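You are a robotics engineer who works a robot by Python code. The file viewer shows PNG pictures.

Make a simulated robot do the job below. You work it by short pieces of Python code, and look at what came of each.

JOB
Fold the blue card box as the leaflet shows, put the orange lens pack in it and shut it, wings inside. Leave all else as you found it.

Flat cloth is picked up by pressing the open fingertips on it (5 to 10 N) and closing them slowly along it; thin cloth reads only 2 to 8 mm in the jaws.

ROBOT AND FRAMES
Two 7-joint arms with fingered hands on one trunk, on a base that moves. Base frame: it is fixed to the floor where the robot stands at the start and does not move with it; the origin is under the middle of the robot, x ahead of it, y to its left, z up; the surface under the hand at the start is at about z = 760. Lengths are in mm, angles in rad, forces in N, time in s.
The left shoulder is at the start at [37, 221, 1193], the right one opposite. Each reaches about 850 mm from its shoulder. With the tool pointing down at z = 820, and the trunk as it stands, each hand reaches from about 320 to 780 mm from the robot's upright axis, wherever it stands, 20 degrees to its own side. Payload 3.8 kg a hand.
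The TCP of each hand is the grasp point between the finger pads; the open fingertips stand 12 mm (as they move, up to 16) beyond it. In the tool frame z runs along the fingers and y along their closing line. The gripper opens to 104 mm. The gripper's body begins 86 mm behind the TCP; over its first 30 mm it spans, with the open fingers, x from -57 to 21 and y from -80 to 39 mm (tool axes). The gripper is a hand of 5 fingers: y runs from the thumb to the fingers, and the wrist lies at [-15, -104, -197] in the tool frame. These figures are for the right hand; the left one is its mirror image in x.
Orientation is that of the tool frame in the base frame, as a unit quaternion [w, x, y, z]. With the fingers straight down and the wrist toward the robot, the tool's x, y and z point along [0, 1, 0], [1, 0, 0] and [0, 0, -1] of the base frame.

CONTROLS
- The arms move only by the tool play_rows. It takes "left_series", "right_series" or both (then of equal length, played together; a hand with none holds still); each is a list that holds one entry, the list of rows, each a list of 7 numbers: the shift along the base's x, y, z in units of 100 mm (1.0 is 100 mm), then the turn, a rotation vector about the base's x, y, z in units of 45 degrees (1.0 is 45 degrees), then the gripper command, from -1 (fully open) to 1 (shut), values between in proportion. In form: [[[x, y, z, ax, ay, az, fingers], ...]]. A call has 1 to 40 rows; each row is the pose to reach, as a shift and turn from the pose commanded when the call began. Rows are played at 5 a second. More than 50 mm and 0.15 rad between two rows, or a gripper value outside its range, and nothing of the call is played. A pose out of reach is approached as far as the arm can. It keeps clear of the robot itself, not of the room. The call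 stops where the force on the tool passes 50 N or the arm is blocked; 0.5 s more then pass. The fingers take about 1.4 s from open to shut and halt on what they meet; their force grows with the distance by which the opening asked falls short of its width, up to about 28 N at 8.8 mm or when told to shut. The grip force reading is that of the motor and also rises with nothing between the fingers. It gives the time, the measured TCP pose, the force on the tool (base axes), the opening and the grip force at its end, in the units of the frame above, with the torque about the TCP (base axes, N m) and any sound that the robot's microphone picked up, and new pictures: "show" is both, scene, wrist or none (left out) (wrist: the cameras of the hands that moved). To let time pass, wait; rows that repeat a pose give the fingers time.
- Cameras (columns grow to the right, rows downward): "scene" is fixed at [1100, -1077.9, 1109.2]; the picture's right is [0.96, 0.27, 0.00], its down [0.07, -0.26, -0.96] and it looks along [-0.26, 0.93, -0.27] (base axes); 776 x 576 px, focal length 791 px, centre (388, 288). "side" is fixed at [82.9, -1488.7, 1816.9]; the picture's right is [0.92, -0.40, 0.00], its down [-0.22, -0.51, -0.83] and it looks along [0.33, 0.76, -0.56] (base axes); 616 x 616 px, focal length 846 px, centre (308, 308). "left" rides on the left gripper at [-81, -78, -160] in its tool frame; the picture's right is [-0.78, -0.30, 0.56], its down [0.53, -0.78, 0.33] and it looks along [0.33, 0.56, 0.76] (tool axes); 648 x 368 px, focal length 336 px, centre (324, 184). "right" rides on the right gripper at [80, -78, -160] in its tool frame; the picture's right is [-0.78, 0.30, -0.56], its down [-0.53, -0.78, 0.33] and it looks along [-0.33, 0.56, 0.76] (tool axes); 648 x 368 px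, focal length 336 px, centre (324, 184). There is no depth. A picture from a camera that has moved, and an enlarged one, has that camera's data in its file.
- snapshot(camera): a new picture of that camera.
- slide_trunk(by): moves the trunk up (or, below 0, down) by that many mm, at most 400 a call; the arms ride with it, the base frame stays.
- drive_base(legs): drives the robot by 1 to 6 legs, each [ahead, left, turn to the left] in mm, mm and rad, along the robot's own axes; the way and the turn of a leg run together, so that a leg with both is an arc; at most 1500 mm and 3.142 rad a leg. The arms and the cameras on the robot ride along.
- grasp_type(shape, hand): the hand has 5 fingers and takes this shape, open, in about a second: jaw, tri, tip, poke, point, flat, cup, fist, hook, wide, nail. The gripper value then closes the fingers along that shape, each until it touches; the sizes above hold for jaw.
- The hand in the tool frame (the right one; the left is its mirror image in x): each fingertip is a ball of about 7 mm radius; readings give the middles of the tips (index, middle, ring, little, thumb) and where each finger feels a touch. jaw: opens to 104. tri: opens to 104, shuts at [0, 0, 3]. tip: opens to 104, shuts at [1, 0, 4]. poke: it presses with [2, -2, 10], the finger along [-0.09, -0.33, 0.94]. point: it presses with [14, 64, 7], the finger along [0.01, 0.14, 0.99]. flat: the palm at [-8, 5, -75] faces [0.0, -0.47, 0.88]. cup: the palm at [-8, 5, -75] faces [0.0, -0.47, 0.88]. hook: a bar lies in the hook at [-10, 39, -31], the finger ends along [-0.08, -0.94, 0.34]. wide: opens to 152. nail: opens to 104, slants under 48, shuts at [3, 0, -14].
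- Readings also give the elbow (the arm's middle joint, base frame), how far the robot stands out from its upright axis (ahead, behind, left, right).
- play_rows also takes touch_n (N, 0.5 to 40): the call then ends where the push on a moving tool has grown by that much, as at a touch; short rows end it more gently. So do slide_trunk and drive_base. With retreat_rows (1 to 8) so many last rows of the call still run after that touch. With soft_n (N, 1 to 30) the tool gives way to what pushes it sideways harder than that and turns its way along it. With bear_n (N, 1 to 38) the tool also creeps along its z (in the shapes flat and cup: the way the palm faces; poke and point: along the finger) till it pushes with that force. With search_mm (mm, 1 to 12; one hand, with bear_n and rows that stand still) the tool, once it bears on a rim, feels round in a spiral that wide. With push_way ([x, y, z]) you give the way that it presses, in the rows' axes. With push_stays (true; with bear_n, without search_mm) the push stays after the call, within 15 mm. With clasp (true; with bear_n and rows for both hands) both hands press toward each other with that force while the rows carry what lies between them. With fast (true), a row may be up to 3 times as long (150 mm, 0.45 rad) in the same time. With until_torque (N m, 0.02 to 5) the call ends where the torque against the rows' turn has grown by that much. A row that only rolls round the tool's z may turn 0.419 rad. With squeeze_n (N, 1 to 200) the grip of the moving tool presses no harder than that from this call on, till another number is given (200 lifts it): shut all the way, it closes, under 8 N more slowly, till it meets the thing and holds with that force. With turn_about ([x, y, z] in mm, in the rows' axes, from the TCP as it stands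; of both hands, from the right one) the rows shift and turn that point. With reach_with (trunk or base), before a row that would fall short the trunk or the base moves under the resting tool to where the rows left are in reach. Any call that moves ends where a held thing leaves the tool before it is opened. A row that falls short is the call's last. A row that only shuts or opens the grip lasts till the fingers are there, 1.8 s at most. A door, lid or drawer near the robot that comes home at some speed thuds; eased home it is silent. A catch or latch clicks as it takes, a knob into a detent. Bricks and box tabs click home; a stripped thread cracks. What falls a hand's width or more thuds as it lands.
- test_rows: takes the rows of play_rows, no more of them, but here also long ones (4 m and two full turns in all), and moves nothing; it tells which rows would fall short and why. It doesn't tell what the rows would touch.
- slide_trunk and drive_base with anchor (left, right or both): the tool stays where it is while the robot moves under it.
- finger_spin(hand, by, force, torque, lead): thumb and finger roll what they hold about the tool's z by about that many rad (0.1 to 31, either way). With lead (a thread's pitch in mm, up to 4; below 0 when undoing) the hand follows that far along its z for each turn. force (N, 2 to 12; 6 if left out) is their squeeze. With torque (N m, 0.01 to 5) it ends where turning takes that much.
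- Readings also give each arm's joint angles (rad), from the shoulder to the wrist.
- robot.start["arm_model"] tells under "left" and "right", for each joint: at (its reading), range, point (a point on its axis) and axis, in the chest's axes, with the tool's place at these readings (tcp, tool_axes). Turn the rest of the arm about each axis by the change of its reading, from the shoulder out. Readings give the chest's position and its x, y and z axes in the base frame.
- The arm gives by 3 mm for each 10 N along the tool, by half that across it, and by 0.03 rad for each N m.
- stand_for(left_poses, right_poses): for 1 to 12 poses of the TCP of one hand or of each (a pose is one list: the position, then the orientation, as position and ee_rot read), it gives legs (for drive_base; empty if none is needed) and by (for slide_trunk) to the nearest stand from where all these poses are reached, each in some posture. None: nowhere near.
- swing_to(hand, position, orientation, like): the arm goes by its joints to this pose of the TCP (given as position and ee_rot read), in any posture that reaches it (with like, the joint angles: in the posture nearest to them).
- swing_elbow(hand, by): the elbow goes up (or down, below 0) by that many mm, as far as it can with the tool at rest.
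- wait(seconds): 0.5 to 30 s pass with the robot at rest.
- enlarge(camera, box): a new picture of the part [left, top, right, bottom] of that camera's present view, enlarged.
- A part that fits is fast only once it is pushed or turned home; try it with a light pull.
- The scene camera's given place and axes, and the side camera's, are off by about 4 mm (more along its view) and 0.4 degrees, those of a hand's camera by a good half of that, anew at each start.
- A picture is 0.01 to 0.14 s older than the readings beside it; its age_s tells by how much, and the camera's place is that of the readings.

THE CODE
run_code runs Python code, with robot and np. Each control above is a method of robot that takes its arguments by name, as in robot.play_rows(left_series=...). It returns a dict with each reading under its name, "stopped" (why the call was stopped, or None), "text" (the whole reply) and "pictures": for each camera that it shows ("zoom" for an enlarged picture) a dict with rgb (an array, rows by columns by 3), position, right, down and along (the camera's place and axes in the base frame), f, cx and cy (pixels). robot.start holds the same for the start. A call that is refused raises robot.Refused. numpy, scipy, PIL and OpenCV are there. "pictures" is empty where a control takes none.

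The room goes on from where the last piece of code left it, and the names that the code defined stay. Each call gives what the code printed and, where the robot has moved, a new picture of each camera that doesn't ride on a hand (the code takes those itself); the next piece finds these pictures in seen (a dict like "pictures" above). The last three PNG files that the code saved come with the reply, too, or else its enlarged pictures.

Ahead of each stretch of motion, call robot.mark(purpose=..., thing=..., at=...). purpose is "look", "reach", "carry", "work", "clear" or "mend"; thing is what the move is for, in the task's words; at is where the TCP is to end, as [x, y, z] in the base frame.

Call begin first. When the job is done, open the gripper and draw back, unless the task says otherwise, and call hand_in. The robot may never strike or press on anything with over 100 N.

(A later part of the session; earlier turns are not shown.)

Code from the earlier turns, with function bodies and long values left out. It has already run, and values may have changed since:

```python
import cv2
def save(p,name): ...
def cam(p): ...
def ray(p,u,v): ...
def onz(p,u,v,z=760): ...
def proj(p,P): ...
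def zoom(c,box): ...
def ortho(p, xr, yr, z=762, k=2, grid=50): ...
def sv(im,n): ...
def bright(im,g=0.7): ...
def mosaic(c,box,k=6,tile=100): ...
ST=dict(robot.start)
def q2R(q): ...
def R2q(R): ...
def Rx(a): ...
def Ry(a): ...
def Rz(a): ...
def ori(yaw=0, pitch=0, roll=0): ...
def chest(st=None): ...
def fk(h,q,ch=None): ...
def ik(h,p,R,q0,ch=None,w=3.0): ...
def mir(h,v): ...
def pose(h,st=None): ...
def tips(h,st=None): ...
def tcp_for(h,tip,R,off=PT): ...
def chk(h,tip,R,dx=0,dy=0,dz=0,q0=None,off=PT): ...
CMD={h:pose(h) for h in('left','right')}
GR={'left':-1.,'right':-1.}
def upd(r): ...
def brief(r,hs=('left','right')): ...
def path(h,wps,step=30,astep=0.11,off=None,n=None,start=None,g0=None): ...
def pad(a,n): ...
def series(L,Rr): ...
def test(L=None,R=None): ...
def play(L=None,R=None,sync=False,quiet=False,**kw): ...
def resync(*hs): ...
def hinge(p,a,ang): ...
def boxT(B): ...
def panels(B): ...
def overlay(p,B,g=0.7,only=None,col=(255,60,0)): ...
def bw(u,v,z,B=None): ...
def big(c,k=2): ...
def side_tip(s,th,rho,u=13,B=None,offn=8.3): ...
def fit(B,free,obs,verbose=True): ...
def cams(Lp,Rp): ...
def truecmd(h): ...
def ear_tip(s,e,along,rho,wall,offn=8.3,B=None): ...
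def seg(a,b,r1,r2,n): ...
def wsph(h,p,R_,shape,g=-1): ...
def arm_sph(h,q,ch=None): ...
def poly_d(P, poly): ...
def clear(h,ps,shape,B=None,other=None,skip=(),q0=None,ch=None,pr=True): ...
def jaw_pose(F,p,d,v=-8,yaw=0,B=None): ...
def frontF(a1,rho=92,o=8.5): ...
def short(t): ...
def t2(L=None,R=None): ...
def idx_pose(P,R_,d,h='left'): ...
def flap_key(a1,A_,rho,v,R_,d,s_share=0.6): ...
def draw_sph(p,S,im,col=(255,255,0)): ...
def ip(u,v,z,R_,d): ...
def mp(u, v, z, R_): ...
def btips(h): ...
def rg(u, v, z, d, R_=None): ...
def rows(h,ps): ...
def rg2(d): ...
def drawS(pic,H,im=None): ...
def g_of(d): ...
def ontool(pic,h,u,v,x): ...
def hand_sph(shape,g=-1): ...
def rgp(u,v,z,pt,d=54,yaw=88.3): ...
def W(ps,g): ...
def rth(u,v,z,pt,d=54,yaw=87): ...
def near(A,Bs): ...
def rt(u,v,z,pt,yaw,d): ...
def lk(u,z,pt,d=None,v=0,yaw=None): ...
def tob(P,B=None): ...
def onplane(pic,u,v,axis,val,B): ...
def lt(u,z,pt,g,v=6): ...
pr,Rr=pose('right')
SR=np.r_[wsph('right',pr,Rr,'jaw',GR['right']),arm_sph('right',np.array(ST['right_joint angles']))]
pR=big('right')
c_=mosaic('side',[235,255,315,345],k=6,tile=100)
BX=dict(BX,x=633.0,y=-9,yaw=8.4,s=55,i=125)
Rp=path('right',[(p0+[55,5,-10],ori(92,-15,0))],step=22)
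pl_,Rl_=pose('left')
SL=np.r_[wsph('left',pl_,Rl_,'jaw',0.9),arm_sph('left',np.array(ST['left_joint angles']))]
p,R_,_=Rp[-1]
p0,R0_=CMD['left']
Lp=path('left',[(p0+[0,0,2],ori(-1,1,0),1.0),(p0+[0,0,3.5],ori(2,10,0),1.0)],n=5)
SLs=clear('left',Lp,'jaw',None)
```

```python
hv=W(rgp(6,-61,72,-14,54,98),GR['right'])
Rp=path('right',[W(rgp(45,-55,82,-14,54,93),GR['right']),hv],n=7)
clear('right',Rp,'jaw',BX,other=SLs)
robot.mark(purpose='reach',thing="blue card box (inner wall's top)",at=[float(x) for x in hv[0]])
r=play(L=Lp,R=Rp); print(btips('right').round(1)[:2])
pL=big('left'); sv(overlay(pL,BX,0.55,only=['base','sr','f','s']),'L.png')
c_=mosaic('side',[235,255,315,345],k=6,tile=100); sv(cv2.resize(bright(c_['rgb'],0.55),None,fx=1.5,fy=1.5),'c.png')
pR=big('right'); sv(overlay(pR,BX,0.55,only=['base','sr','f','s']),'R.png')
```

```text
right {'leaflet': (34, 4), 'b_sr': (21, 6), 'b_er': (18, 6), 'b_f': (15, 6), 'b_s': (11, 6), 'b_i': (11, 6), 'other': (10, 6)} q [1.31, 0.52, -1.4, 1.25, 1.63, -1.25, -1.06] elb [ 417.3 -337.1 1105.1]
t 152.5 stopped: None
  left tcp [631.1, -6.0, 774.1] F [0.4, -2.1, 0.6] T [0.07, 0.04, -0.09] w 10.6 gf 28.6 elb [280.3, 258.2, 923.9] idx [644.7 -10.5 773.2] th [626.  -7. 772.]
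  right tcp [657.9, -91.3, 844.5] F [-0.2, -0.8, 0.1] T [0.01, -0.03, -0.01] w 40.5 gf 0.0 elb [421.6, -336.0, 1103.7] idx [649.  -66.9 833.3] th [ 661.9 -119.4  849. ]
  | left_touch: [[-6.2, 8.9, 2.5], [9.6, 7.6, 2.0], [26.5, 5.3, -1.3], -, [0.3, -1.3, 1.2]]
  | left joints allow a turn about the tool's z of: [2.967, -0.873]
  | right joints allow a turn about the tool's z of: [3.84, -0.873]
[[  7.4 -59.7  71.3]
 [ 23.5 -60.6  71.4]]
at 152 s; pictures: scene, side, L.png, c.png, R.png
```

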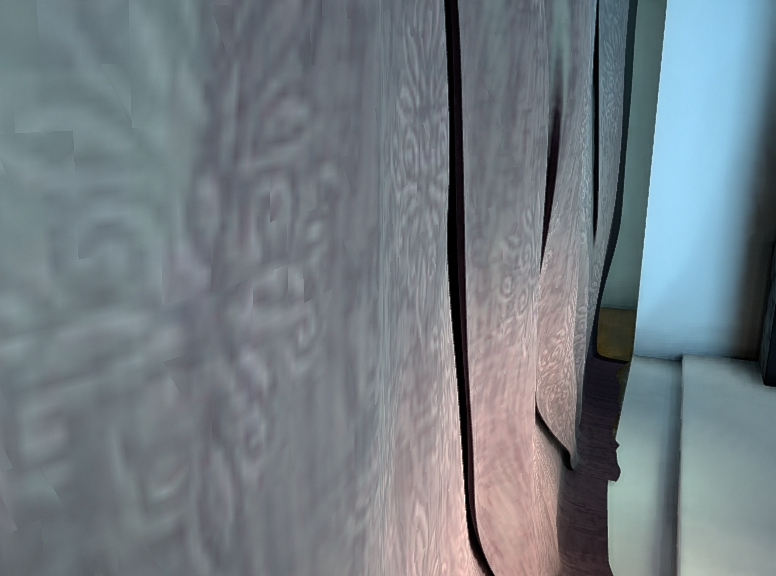

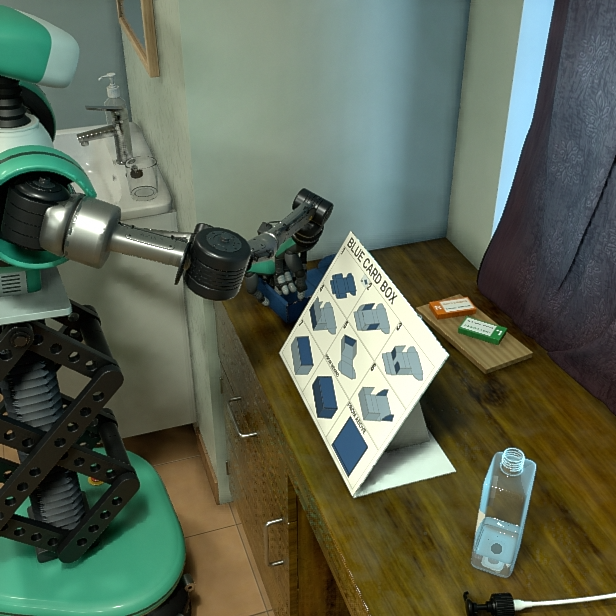

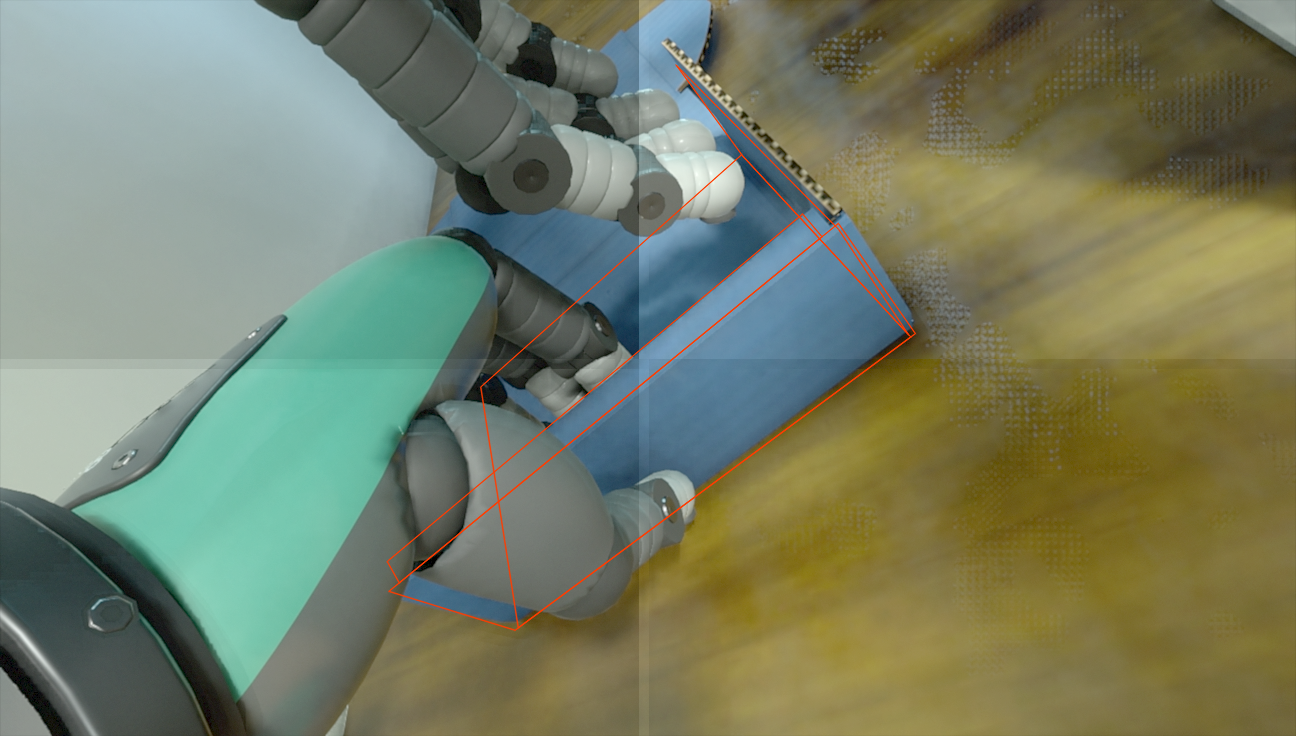

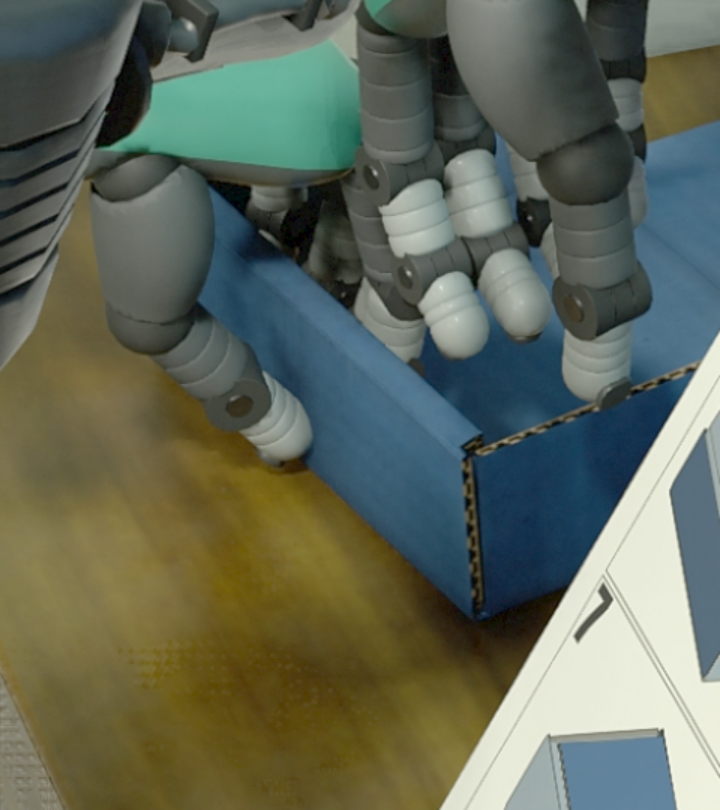

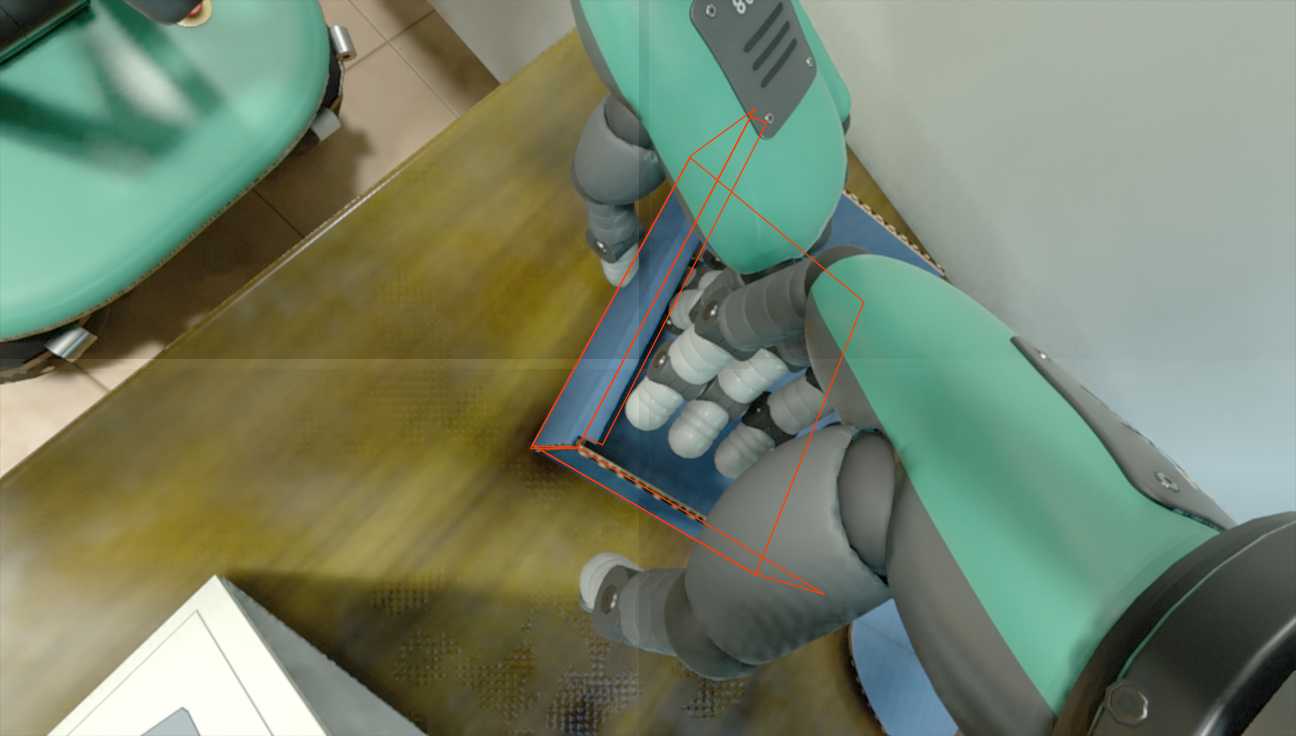

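```python
Rp=[W(rgp(3.3,-61,z,-14,54,98),GR['right']) for z in (68,64,61,58,55,52,49,46)]
robot.mark(purpose='work',thing="blue card box (press inner wall's top, tabs into slots)",at=[float(x) for x in Rp[-3][0]])
r=play(R=Rp,touch_n=20); print(btips('right').round(1)[:2])
pL=big('left'); sv(bright(pL['rgb'],0.55),'L.png')
c_=mosaic('side',[235,255,315,345],k=6,tile=100); sv(cv2.resize(bright(c_['rgb'],0.55),None,fx=1.5,fy=1.5),'c.png')
```

```text
! right off by [ 1.3  3.2 12.6]
t 155.1 stopped: stopped in row 8 (right hand): the force on the tool changed by as much as was asked (hand on the other arm); the commanded pose now lies on the row's line, as far along as the tool got
  left tcp [631.2, -6.2, 773.7] F [1.3, -0.6, -0.5] T [0.0, 0.1, -0.03] w 10.6 gf 28.7 elb [282.8, 255.6, 927.1] idx [644.8 -10.7 772.8] th [626.1  -7.2 771.6]
  right tcp [655.8, -88.9, 830.8] F [-0.3, -2.9, 7.6] T [0.15, 0.1, 0.01] w 40.6 gf 0.0 elb [416.9, -336.0, 1093.9] idx [646.9 -64.3 820.3] th [ 659.9 -117.1  834.5]
  | left_touch: [[-5.3, 9.0, 3.4], [10.0, 6.4, 1.4], [26.1, 4.4, -1.8], -, [-0.7, -1.4, 1.8]]
  | right_touch: [[8.6, 27.6, 12.1], -, -, -, -]
  | right joints allow a turn about the tool's z of: [3.665, -0.873]
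  | heard: click, click
  | stopped in row 8 (right hand): the force on the tool changed by as much as was asked (hand on the other arm); the commanded pose now lies on the row's line, as far along as the tool got
[[  5.7 -56.7  58.3]
 [ 21.7 -57.6  58.4]]
at 155 s; pictures: scene, side, L.png, c.png
```

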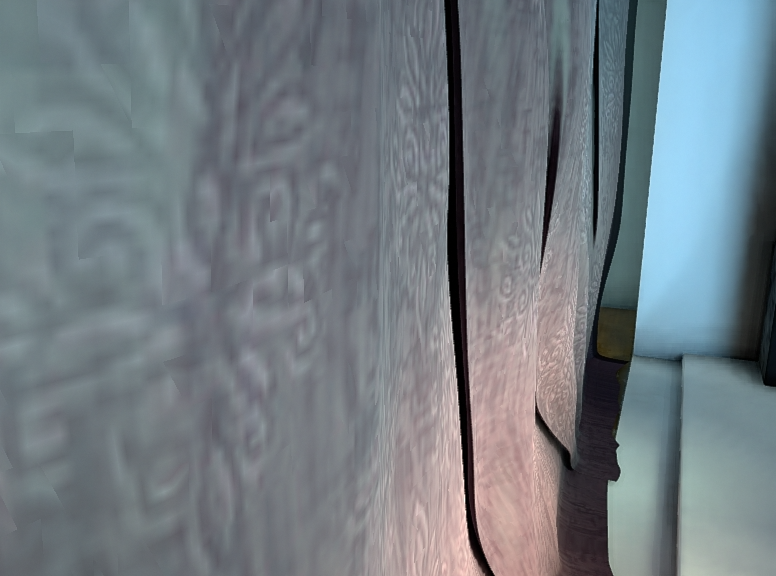

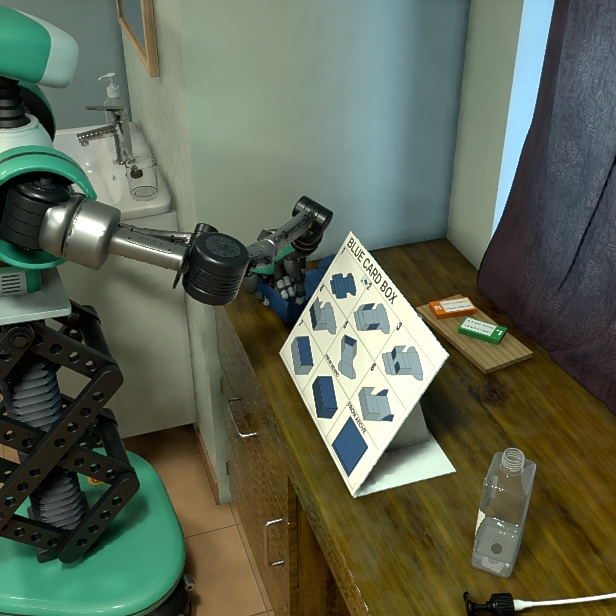

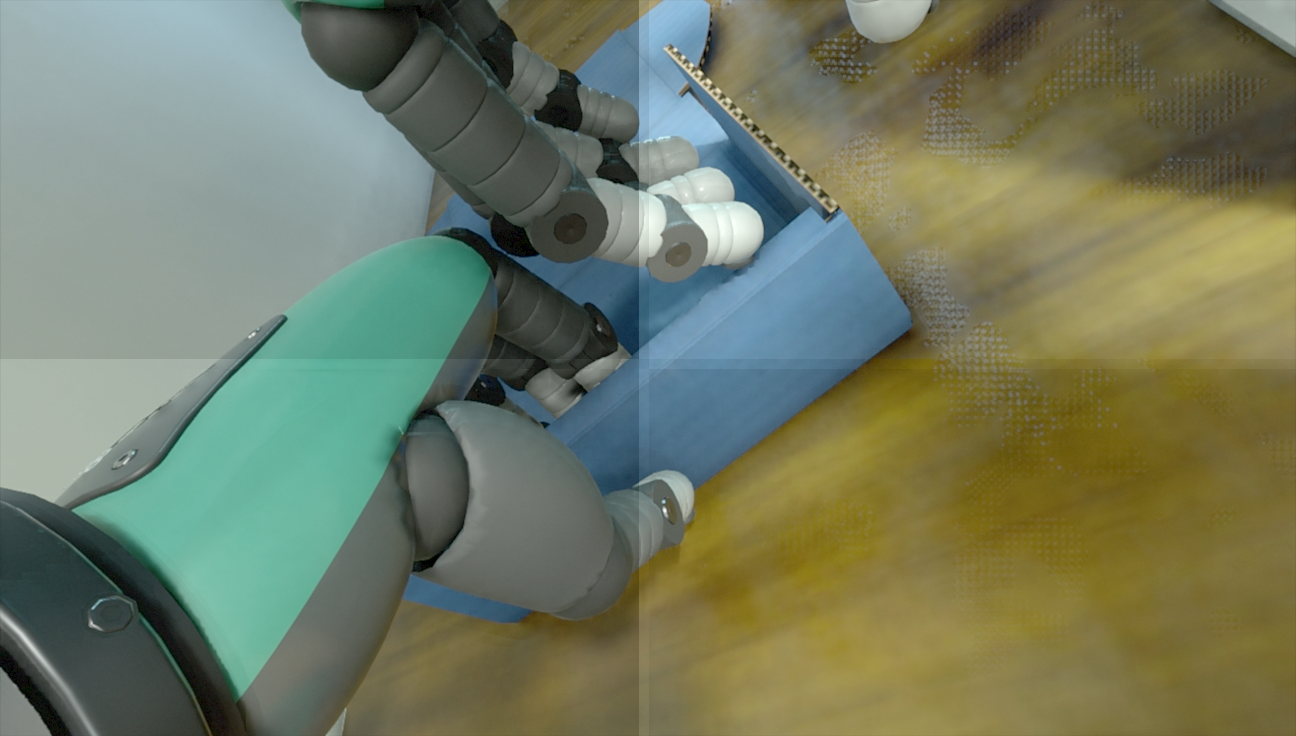

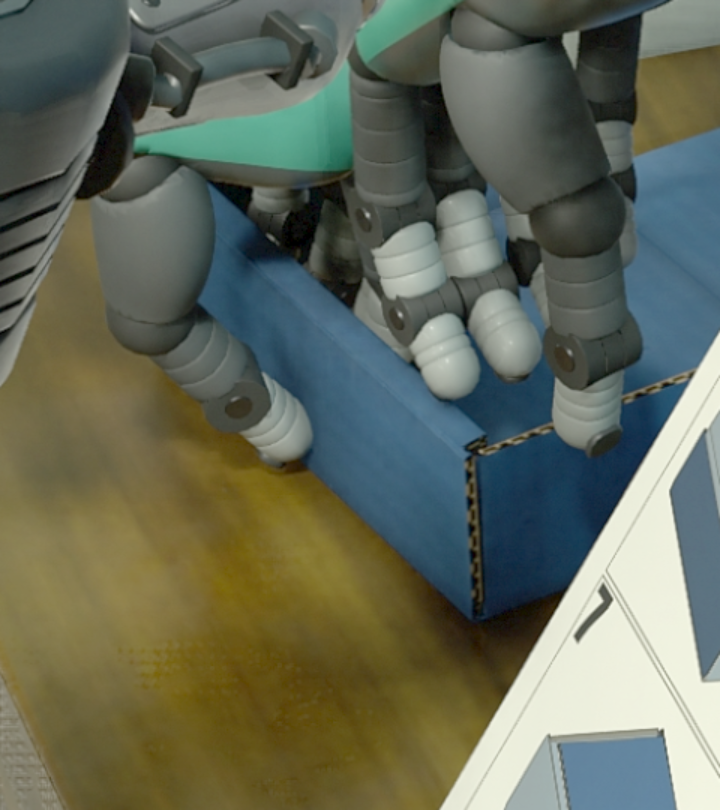

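```python
print(truecmd('right'),truecmd('left'))
CMD['right']=(CMD['right'][0],ori(98,-14,0))
pl0,Rl0=CMD['left']; print(pl0,tob(pl0,BX),CMD['right'][0])
BT=dict(BX,x=548,y=-9,yaw=-4.5,s=75,i=105,f=90)
def bwB(B,u,v,z): return (boxT(B)@np.array([u,v,z,1.]))[:3]
loc=tob(pl0,BX)
Lend=bwB(BT,*loc); print(Lend)
Lp=[(pl0,Rl0,1.0)]*2+path('left',[(pl0+[-15,-1,0],ori(-5,8,0),1.0),(Lend,ori(-13,5,0),1.0)],step=16)
def rgB(B,u,v,z,pt,d=54,yaw=86):
    R_=ori(yaw,pt,0); return (bwB(B,u,v,z)-R_@np.array([6,d/2-1,4.]),R_,g_of(d))
pr0,Rr0=CMD['right']
Rp=path('right',[(pr0+[0,-5,18],Rr0),(pr0+[25,-5,35],ori(94,-14,0)),rgB(BT,142,0,72,-12)[:2]],n=len(Lp))
SLs=clear('left',Lp,'jaw',None); clear('right',Rp,'jaw',None,other=SLs); t2(Lp,Rp)
# pre-crease check
def tilt_pose(tau,pt,B=BT,loc=loc,yaw=-13):
    t=np.radians(tau); du,dz=loc[0]-120,loc[2]
    return (bwB(B,120+du*np.cos(t)+dz*np.sin(t),loc[1],-du*np.sin(t)+dz*np.cos(t)),ori(yaw,pt,0),1.0)
Lt=[tilt_pose(t,5-0.6*t) for t in (15,30,45)]
SLt=clear('left',Lt,'jaw',None)
for v,pt,yaw in [(0,-12,86),(0,-4,86),(-10,-4,86),(0,-4,95),(-10,-8,95)]:
    ps=rgB(BT,142,v,8.3,pt,54,yaw); print(v,pt,yaw,end=' ')
    S=clear('right',[ps],'jaw',None)[0]; print('   ',[near(S,s) for s in SLt])
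```

```text
[-0.3  1.  -3.5] [ 0.9  0.  -1.2]
[631.2  -5.9 774.3] [-1.3  3.3 12.3] [655.5 -87.9 827.3]
[547.   -5.6 774.3]
left {'desk': (3, 0)} q [0.34, 0.38, -0.94, 1.95, -0.1, -1.24, 0.82] elb [248.1 306.9 925.4]
right {'leaflet': (32, 3), 'other': (9, 0)} q [1.31, 0.34, -1.37, 1.05, 1.58, -1.18, -0.9] elb [ 435.3 -292.1 1100.1]
every row is in reach
left {'desk': (33, 0)} q [0.71, 0.1, -0.74, 1.61, 0.37, -1.77, 0.56] elb [352.4 229.8 967.9]
0 -12 86 right {'desk': (3, 0)} q [1.23, 0.27, -1.39, 0.89, 1.58, -1.09, -1.01] elb [ 430.2 -270.7 1075.3]
    [(66, 0, 11), (41, 0, 10), (27, 10, 31)]
0 -4 86 right {'leaflet': (14, 0), 'desk': (3, 0)} q [1.17, 0.33, -1.31, 0.91, 1.67, -1.05, -1.13] elb [ 420.8 -287.  1063.1]
    [(71, 21, 31), (51, 20, 31), (28, 11, 31)]
-10 -4 86 right {'leaflet': (4, 0), 'desk': (3, 0)} q [1.16, 0.35, -1.31, 0.93, 1.68, -1.05, -1.13] elb [ 418.7 -294.6 1063. ]
    [(71, 21, 31), (52, 20, 31), (31, 11, 31)]
0 -4 95 right {'leaflet': (17, 0), 'desk': (3, 0)} q [1.19, 0.23, -1.29, 0.73, 1.72, -1.16, -1.36] elb [ 428.7 -259.4 1067.9]
    [(69, 21, 31), (50, 20, 31), (28, 11, 31)]
-10 -8 95 right {'leaflet': (22, 0), 'desk': (3, 0)} q [1.21, 0.25, -1.33, 0.78, 1.67, -1.16, -1.29] elb [ 430.1 -264.2 1072.5]
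    [(68, 21, 31), (50, 20, 31), (28, 11, 31)]
at 155 s; pictures: scene, side
```

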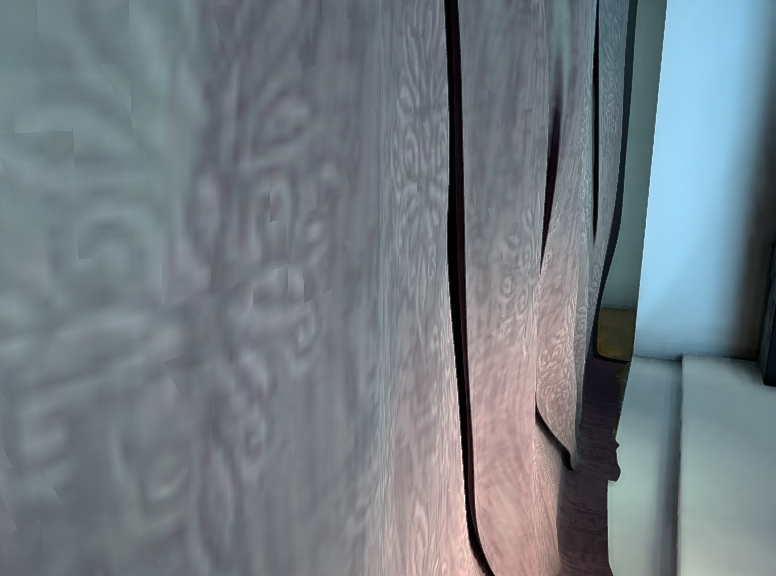

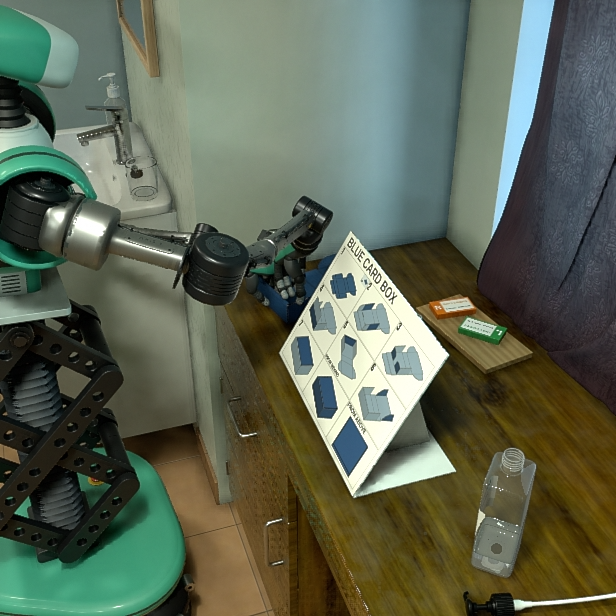

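```python
robot.mark(purpose='carry',thing='blue card box (square at the desk front)',at=[float(x) for x in Lp[-1][0]])
r=play(L=Lp,R=Rp)
pL=big('left'); pR=big('right'); pS=mosaic('side',[180,220,330,340],k=6,tile=100)
sv(overlay(pL,BT,0.6),'L.png'); sv(overlay(pR,BT,0.55),'R.png'); sv(overlay(pS,BT,0.7),'S.png')
```

```text
t 157.2 stopped: None
  left tcp [545.8, -5.3, 774.8] F [0.7, 0.4, 1.1] T [-0.01, -0.04, -0.03] w 9.5 gf 27.4 elb [245.7, 303.4, 922.8] idx [555.6 -14.3 773. ] th [539.2  -3.7 773.1]
  right tcp [692.8, -45.7, 843.4] F [-0.2, 0.1, 0.3] T [-0.01, -0.02, -0.01] w 41.7 gf 0.1 elb [436.0, -291.9, 1098.6] idx [689.1 -19.5 833.6] th [691.1 -74.2 846.3]
  | left_touch: [[-7.6, 8.4, 2.9], [11.0, 5.2, 1.0], [27.3, 3.5, -1.6], -, [0.5, -2.9, 2.9]]
  | left joints allow a turn about the tool's z of: [4.014, -1.222]
  | right joints allow a turn about the tool's z of: [2.967, -0.524]
at 157 s; pictures: scene, side, L.png, R.png, S.png
```

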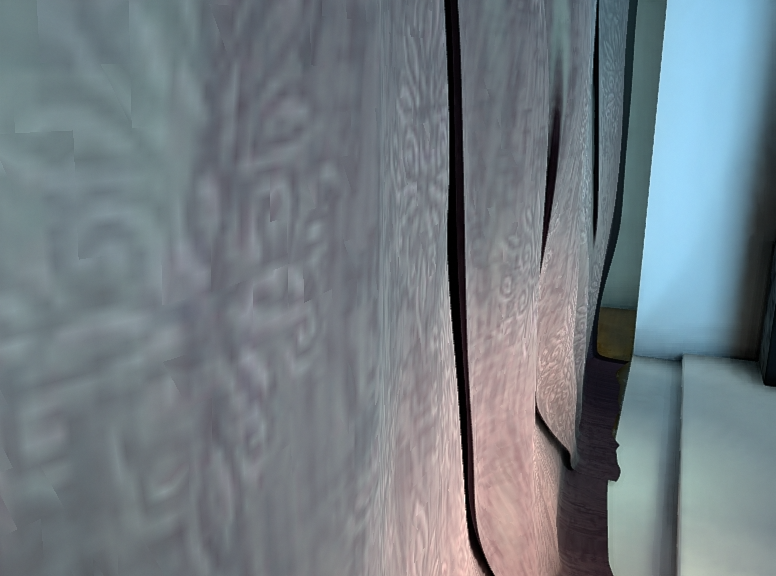

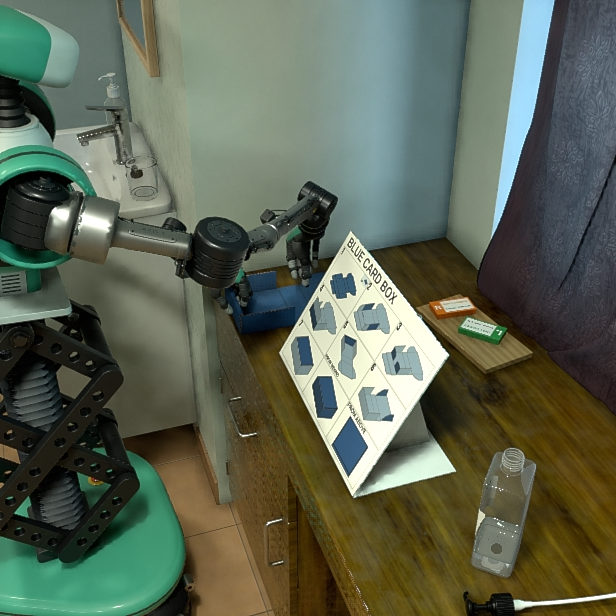

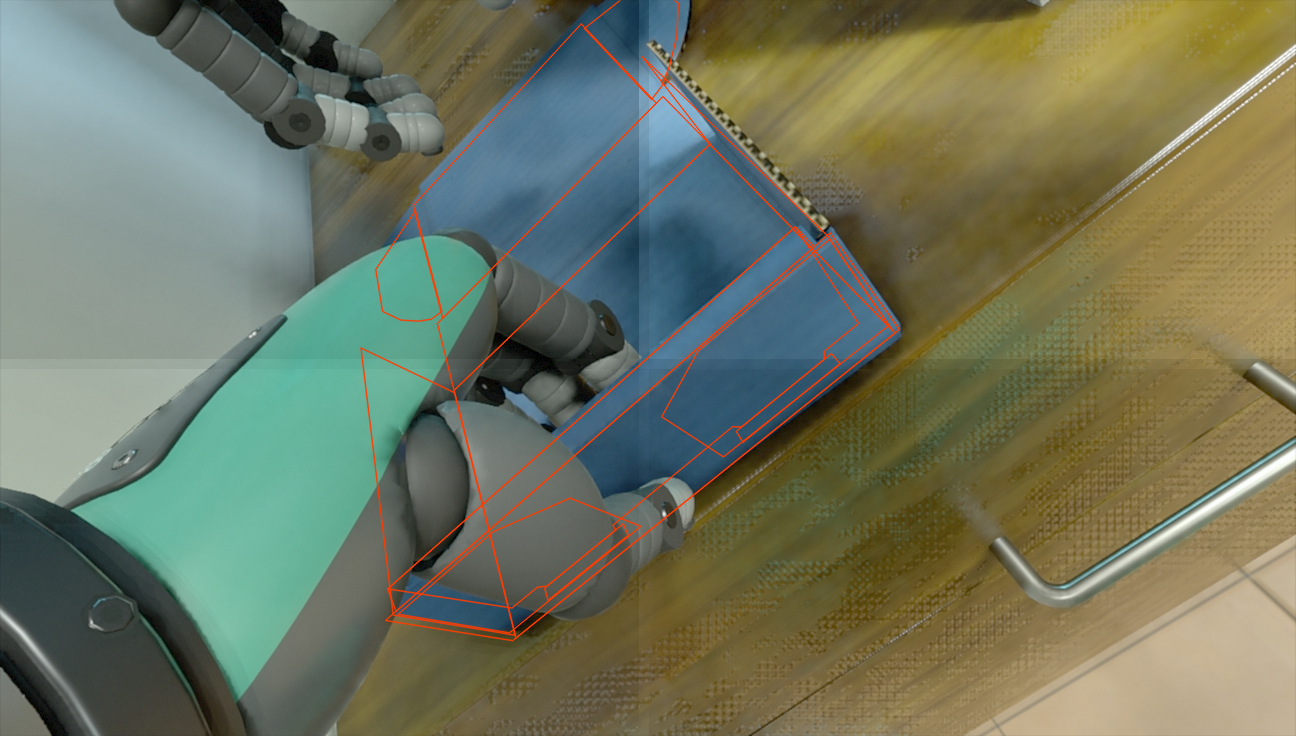

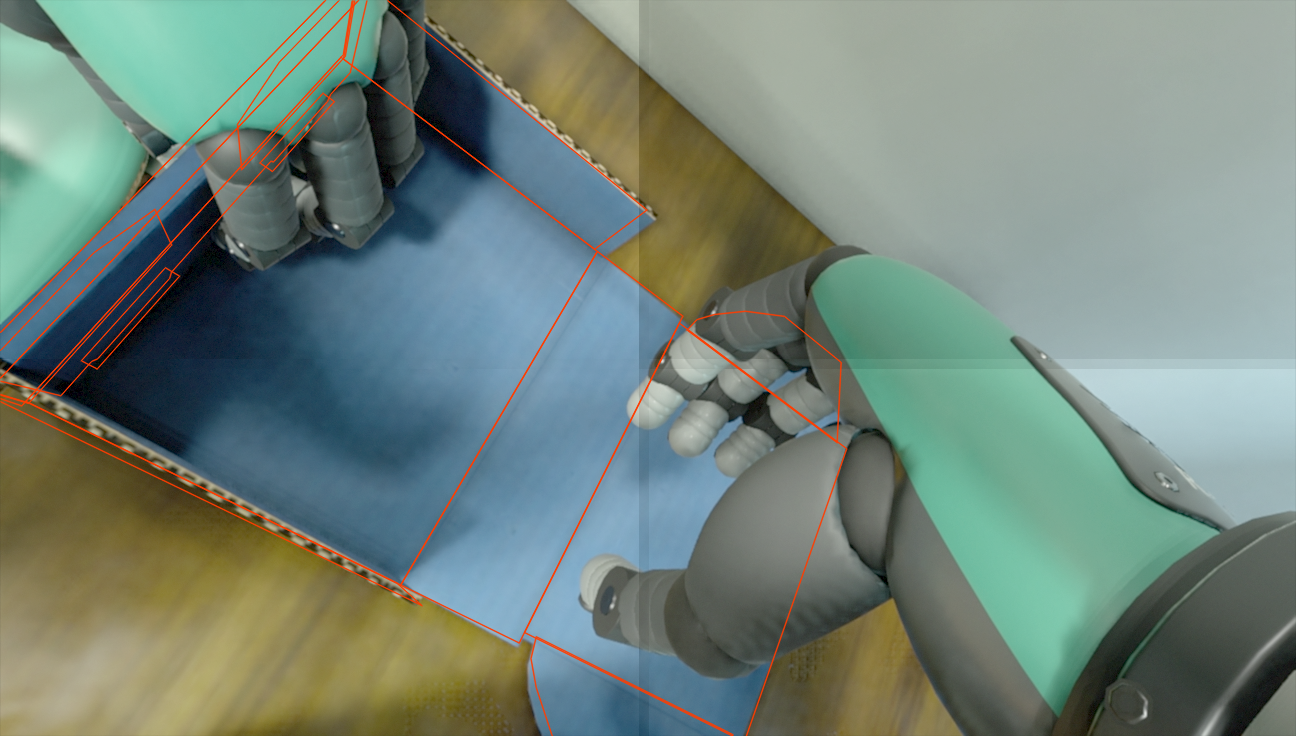

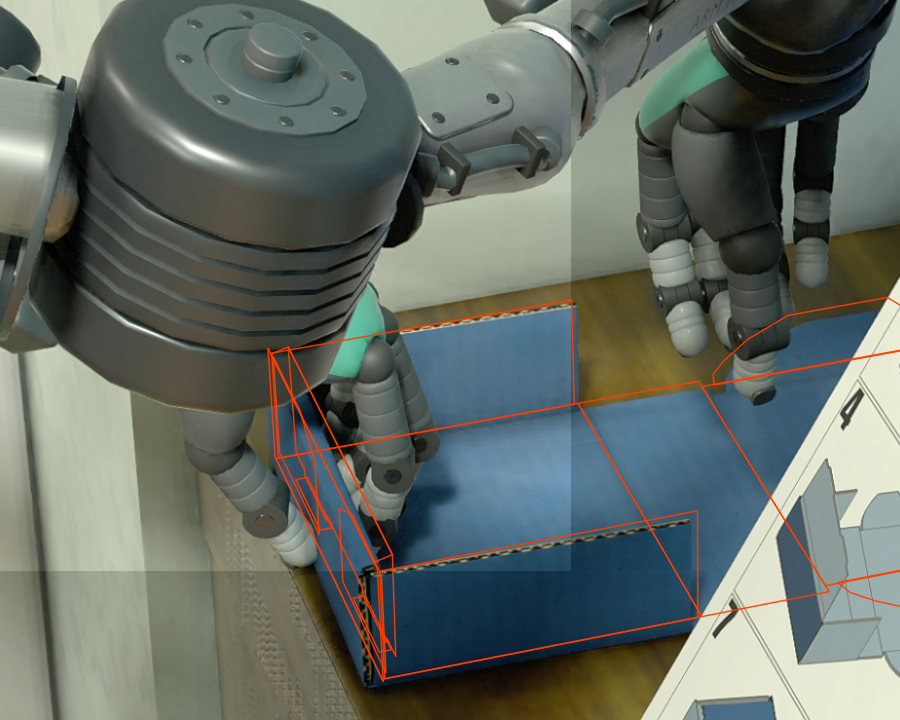

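```python
b_=mosaic('right',[0,70,140,215],k=6,tile=100); sv(bright(b_['rgb']*1.0 if False else b_['rgb'],0.33),'b.png')
obs=[(pL,'sr',3,826,225),(pL,'sr',2,650,43),(pL,'base',3,900,333),(pR,'sl',2,655,215),(pR,'sr',2,420,597),(pR,'base',1,606,258),(pR,'b',2,517,645),(pR,'b',1,687,326),(pS,'base',3,369,686),(pS,'sr',3,372,572),(pS,'sl',2,575,305),(pS,'sr',2,690,521)]
B2=fit(BT,['x','y','yaw','sr','sl'],obs)
```

```text
{'x': 548.7, 'y': -8.1, 'yaw': -5.8, 'sr': 88.2, 'sl': 88.9} res [0.7, 3.2, -0.6, 3.1, -1.6, 1.2, -1.7, 0.0, -1.9, 4.0, -2.9, -0.3, -1.7, 1.4, -1.5, -1.1, 3.2, -2.9, 1.4, -0.4, 1.0, -2.1, 2.2, -2.3]
at 157 s; pictures: b.png
```

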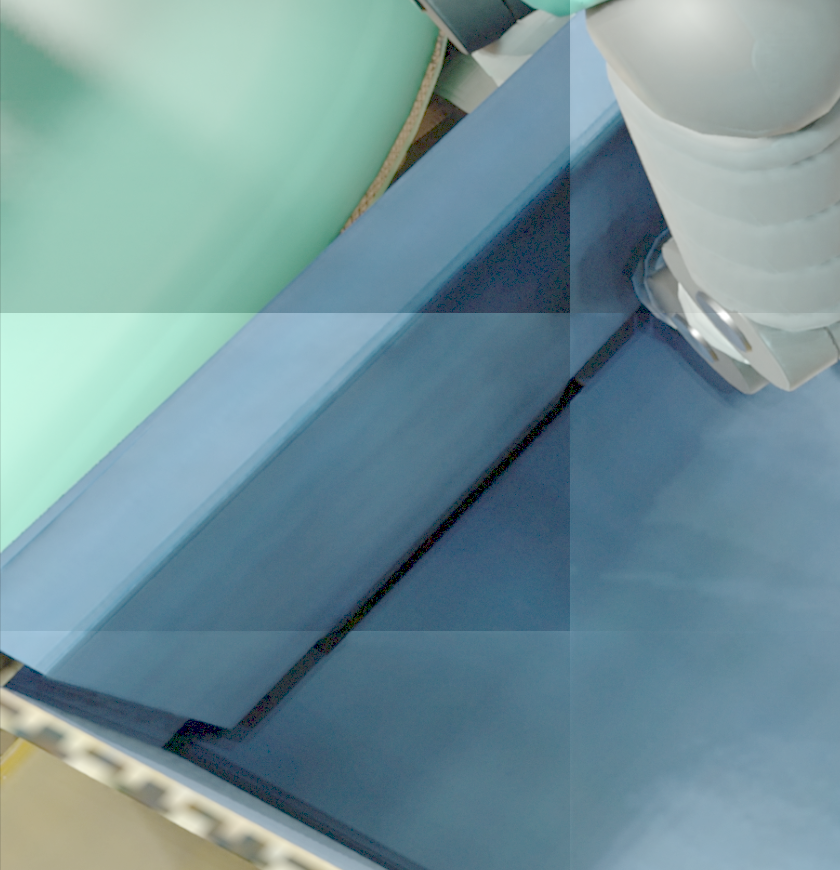

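```python
BX=dict(BT,x=547.5,y=-8.3,yaw=-5.7,sr=89,sl=89)
print(truecmd('left'),truecmd('right'))
loc=tob(CMD['left'][0],BX); print(loc)
Rdn=[W(rgB(BX,142,3,z,-13),GR['right']) for z in (50,28,14,8,4,3.5)]
clear('right',Rdn,'jaw',BX)
Lt=[tilt_pose(t,5-0.7*t,BX,loc) for t in (4,9,15,22,29,36,42,46)]
SRp=clear('right',Rdn[-1:],'jaw',None,pr=False)[0]
SLt=clear('left',Lt,'jaw',None,other=SRp)
t2(Lt,None)
# tray walls when tilted vs right hand
Tb=boxT(BX); 
for tau in (25,46):
    t=np.radians(tau); Rm=np.array([[np.cos(t),0,np.sin(t)],[0,1,0],[-np.sin(t),0,np.cos(t)]])
    for k in ('sl','sr','base'):
        P=np.array([tob(p,BX) for p in panels(BX)[k]]); P=(P-[120,0,0])@Rm.T+[120,0,0]; P=np.array([bwB(BX,*p) for p in P])
        print(tau,k,(poly_d(SRp[:,:3],P)-SRp[:,3]-1.3).min().round(1),end='; ')
```

```text
[ 0.   0.1 -0. ] [ 0.3 -0.1  0.1]
[-0.8  2.7 12.3]
right {'desk': (-2, 5), 'b_base': (14, 5), 'b_sr': (28, 5), 'b_b': (-5, 5), 'b_l': (-1, 5), 'b_wr': (29, 4)} q [1.22, 0.25, -1.37, 0.87, 1.54, -1.1, -1.0] elb [ 429.5 -264.7 1072.7]
left {'desk': (12, 0), 'other': (22, 7)} q [0.76, 0.05, -0.73, 1.5, 0.41, -1.82, 0.53] elb [363.1 217.2 977.9]
every row is in reach
25 sl 35.7; 25 sr 15.1; 25 base 13.6; 46 sl 32.3; 46 sr 12.5; 46 base 13.6;
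at 157 s; pictures: scene, side
```

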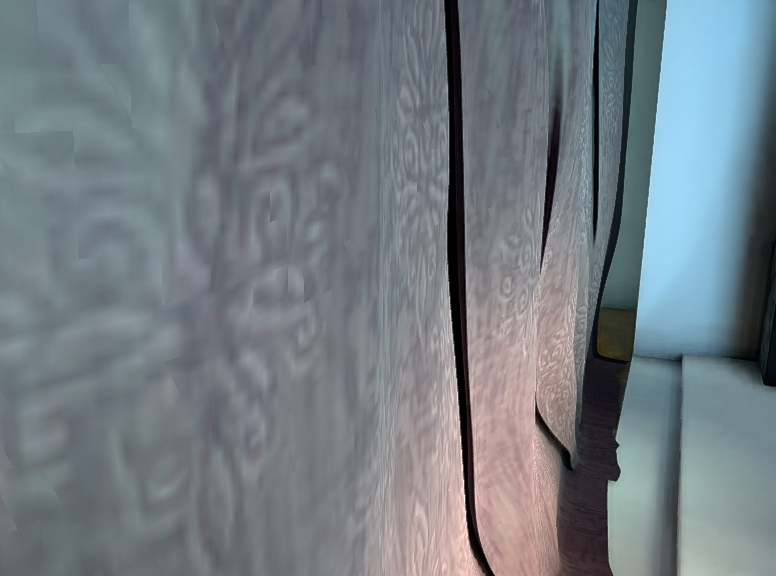

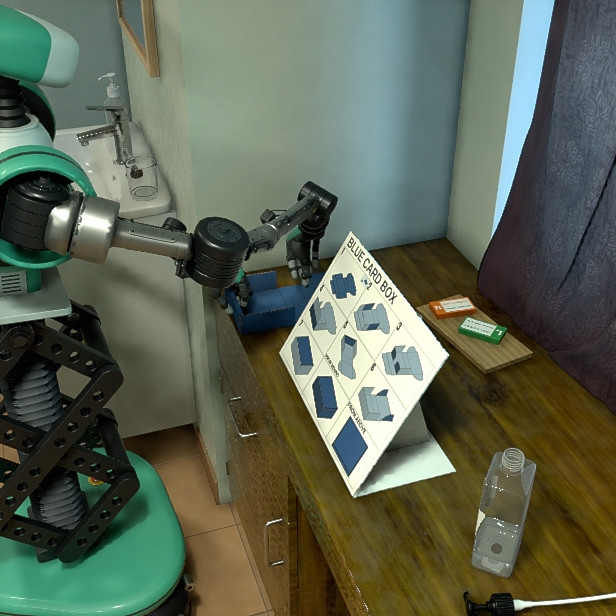

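```python
robot.mark(purpose='work',thing='blue card box (hold back wall, crease the back fold)',at=[float(x) for x in Rdn[-1][0]])
r=play(R=Rdn)
if r['right_force'][2]>5:
    robot.mark(purpose='work',thing='blue card box (crease the back fold)',at=[float(x) for x in Lt[-1][0]])
    r=play(L=Lt,squeeze_n=12)
pS=mosaic('side',[180,200,330,340],k=6,tile=100); sv(bright(pS['rgb'],0.7),'S.png')
pR=big('right'); sv(bright(pR['rgb'],0.55),'R.png')
```

```text
! right off by [0.  1.4 4.9]
t 159.0 stopped: None
  left tcp [545.9, -4.8, 775.2] F [1.4, 0.8, 1.2] T [0.0, -0.02, 0.02] w 7.2 gf 28.1 elb [245.7, 303.4, 922.8] idx [555.8 -16.1 772.2] th [538.9  -4.3 773.1]
  right tcp [693.4, -42.8, 780.1] F [-0.7, 0.9, 8.7] T [0.22, 0.07, 0.01] w 41.0 gf 0.0 elb [430.5, -264.6, 1075.9] idx [689.3 -18.4 771. ] th [691.6 -71.3 783.2]
  | left_touch: [[-9.4, 7.8, 3.0], [11.1, 5.0, 2.1], [25.9, 3.5, -3.1], -, [0.1, -3.4, 2.3]]
  | right_touch: [[9.5, 25.8, 11.9], -, -, -, -]
  | right joints allow a turn about the tool's z of: [2.618, -0.349]
t 161.2 stopped: None
  left tcp [590.5, -10.6, 857.1] F [2.4, 0.2, -6.2] T [-0.19, 0.2, -0.07] w 6.7 gf 12.4 elb [382.6, 245.6, 1001.7] idx [597.4 -19.  846.7] th [581.2  -9.5 859.1]
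  right tcp [693.3, -42.7, 779.0] F [-3.5, -1.6, 11.8] T [0.29, 0.15, 0.08] w 41.2 gf 0.1 elb [430.3, -268.0, 1073.0] idx [688.3 -18.8 768.9] th [691.6 -71.2 782.1]
  | left_touch: [[-7.8, 7.7, 3.1], [11.3, 6.1, 1.7], [27.4, 6.5, -3.2], [42.6, 6.9, -12.8], [-0.1, -3.2, 3.6]]
  | right_touch: [[10.0, 27.0, 11.8], -, -, -, -]
  | left joints allow a turn about the tool's z of: [1.745, -1.222]
at 161 s; pictures: scene, side, S.png, R.png
```

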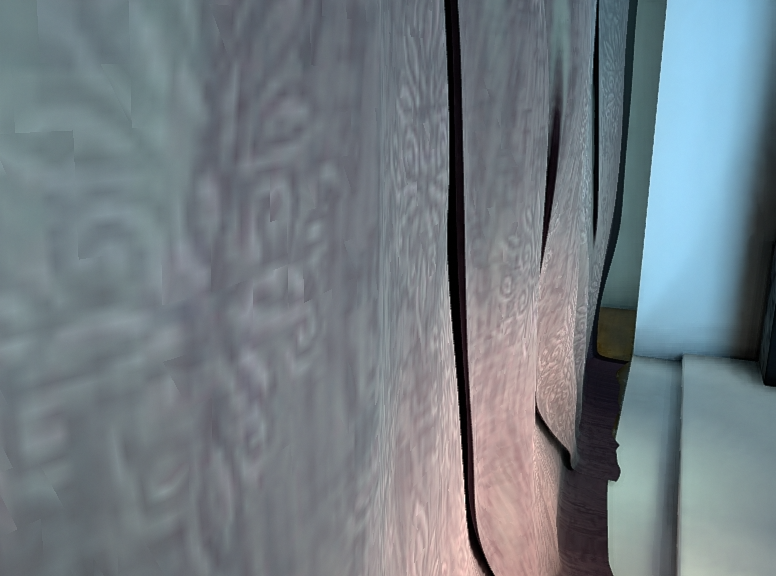

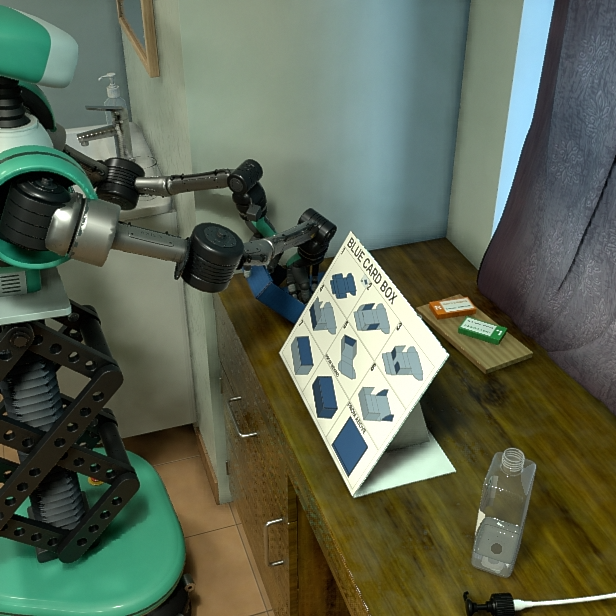

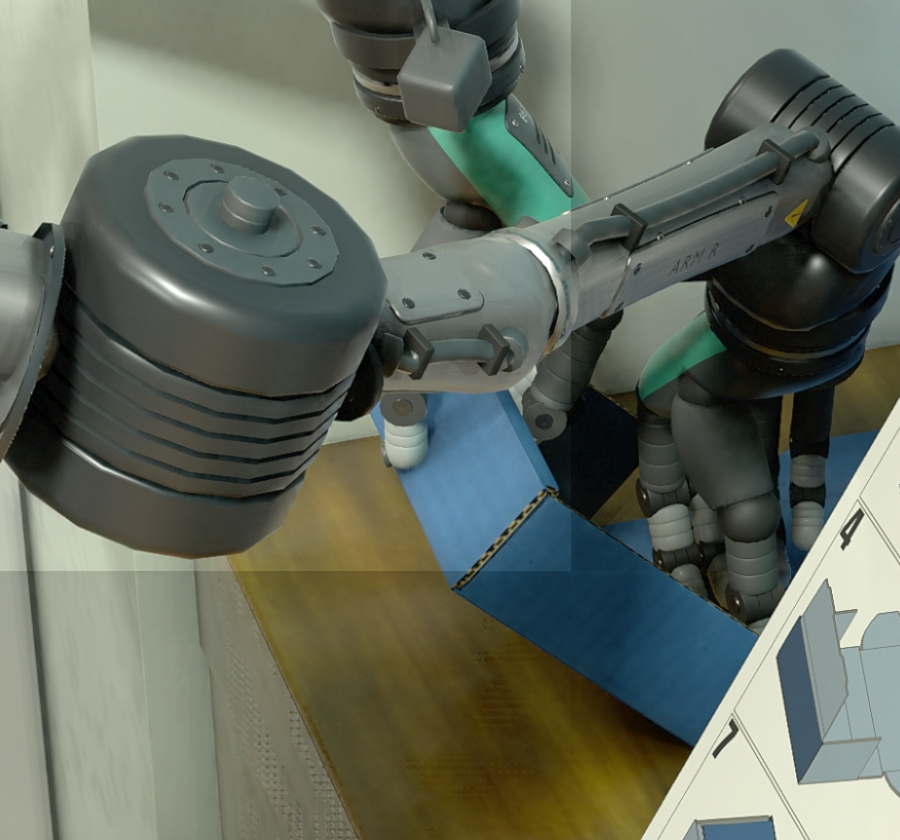

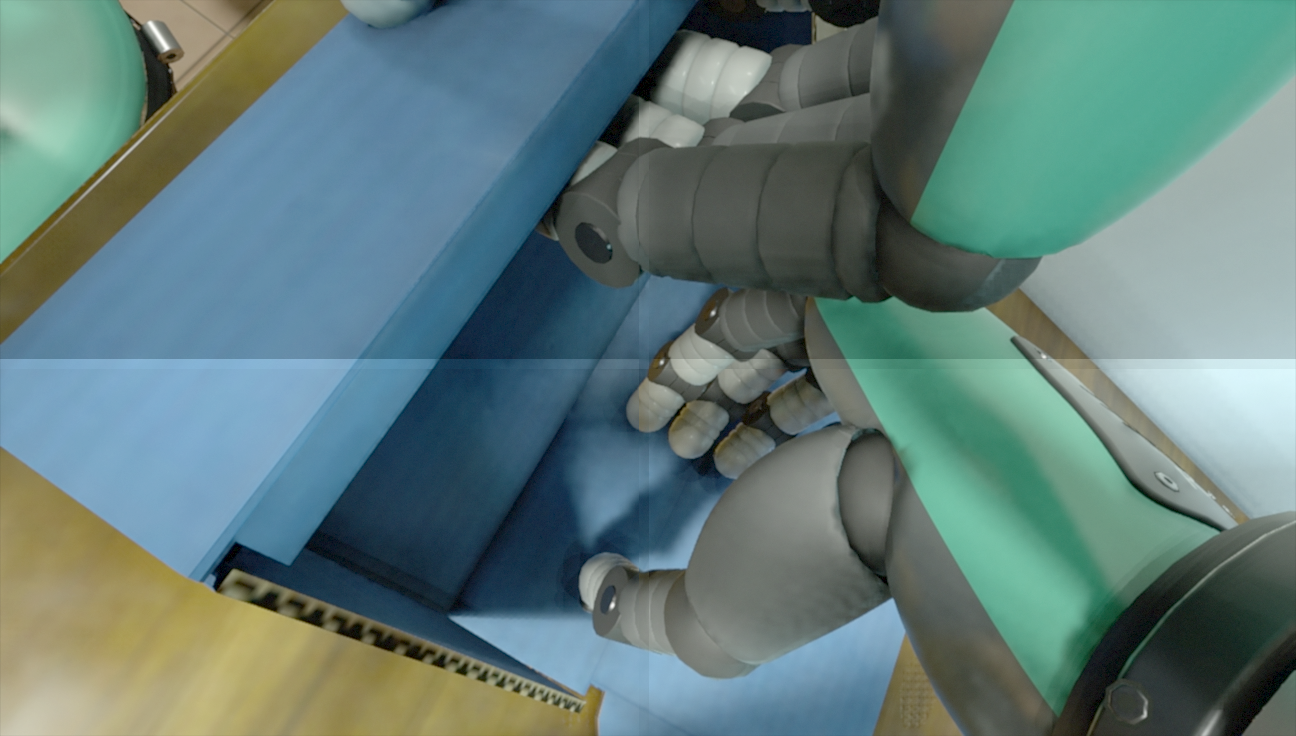

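```python
Lb=[tilt_pose(t,5-0.7*t,BX,loc) for t in (41,34,27,20,13,7,2.5,0)]
pe,Re,_=Lb[-1]
Lb+=[(pe+[1,0,1],Re,g_of(36)),(pe+[3,0,8],Re,g_of(46))]
pr0,Rr0=CMD['right']
Ru=[(pr0+[0,0,dz],Rr0,GR['right']) for dz in (0,3,9,22,42,62,80,92,100,104)]
robot.mark(purpose='clear',thing='blue card box',at=[float(x) for x in Lb[-1][0]])
SLs=clear('left',Lb,'jaw',None); clear('right',Ru,'jaw',None,other=SLs)
r=play(L=Lb,R=Ru,squeeze_n=200)
pS=mosaic('side',[180,200,330,340],k=6,tile=100); sv(overlay(pS,dict(BX,b=20),0.7),'S.png')
pR=big('right'); sv(overlay(pR,dict(BX,b=20),0.55),'R.png')
b_=mosaic('right',[30,70,190,215],k=6,tile=100); sv(bright(b_['rgb'],0.33),'b.png')
```

```text
left {'wallside': (27, 0), 'wallfront': (27, 0), 'desk': (4, 7)} q [0.5, 0.46, -1.09, 1.95, -0.01, -1.27, 0.97] elb [284.4 328.3 947.7]
right {'desk': (-2, 0), 'other': (24, 0)} q [1.36, 0.36, -1.35, 1.09, 1.58, -1.25, -0.84] elb [ 438.1 -295.4 1114.9]
t 163.8 stopped: None
  left tcp [550.7, -4.7, 781.7] F [-0.8, -1.2, 0.0] T [0.01, 0.01, 0.0] w 19.1 gf 0.1 elb [287.5, 330.0, 950.5] idx [568.  -17.6 779.4] th [533.8  -2.7 777.3]
  right tcp [693.3, -44.8, 879.4] F [-0.9, 0.0, -0.8] T [0.0, 0.0, -0.02] w 41.8 gf 0.1 elb [438.6, -297.2, 1117.7] idx [689.8 -19.3 868.7] th [691.6 -73.2 882.8]
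  | left joints allow a turn about the tool's z of: [4.014, -1.396]
  | right joints allow a turn about the tool's z of: [2.967, -0.524]
at 164 s; pictures: scene, side, S.png, R.png, b.png
```

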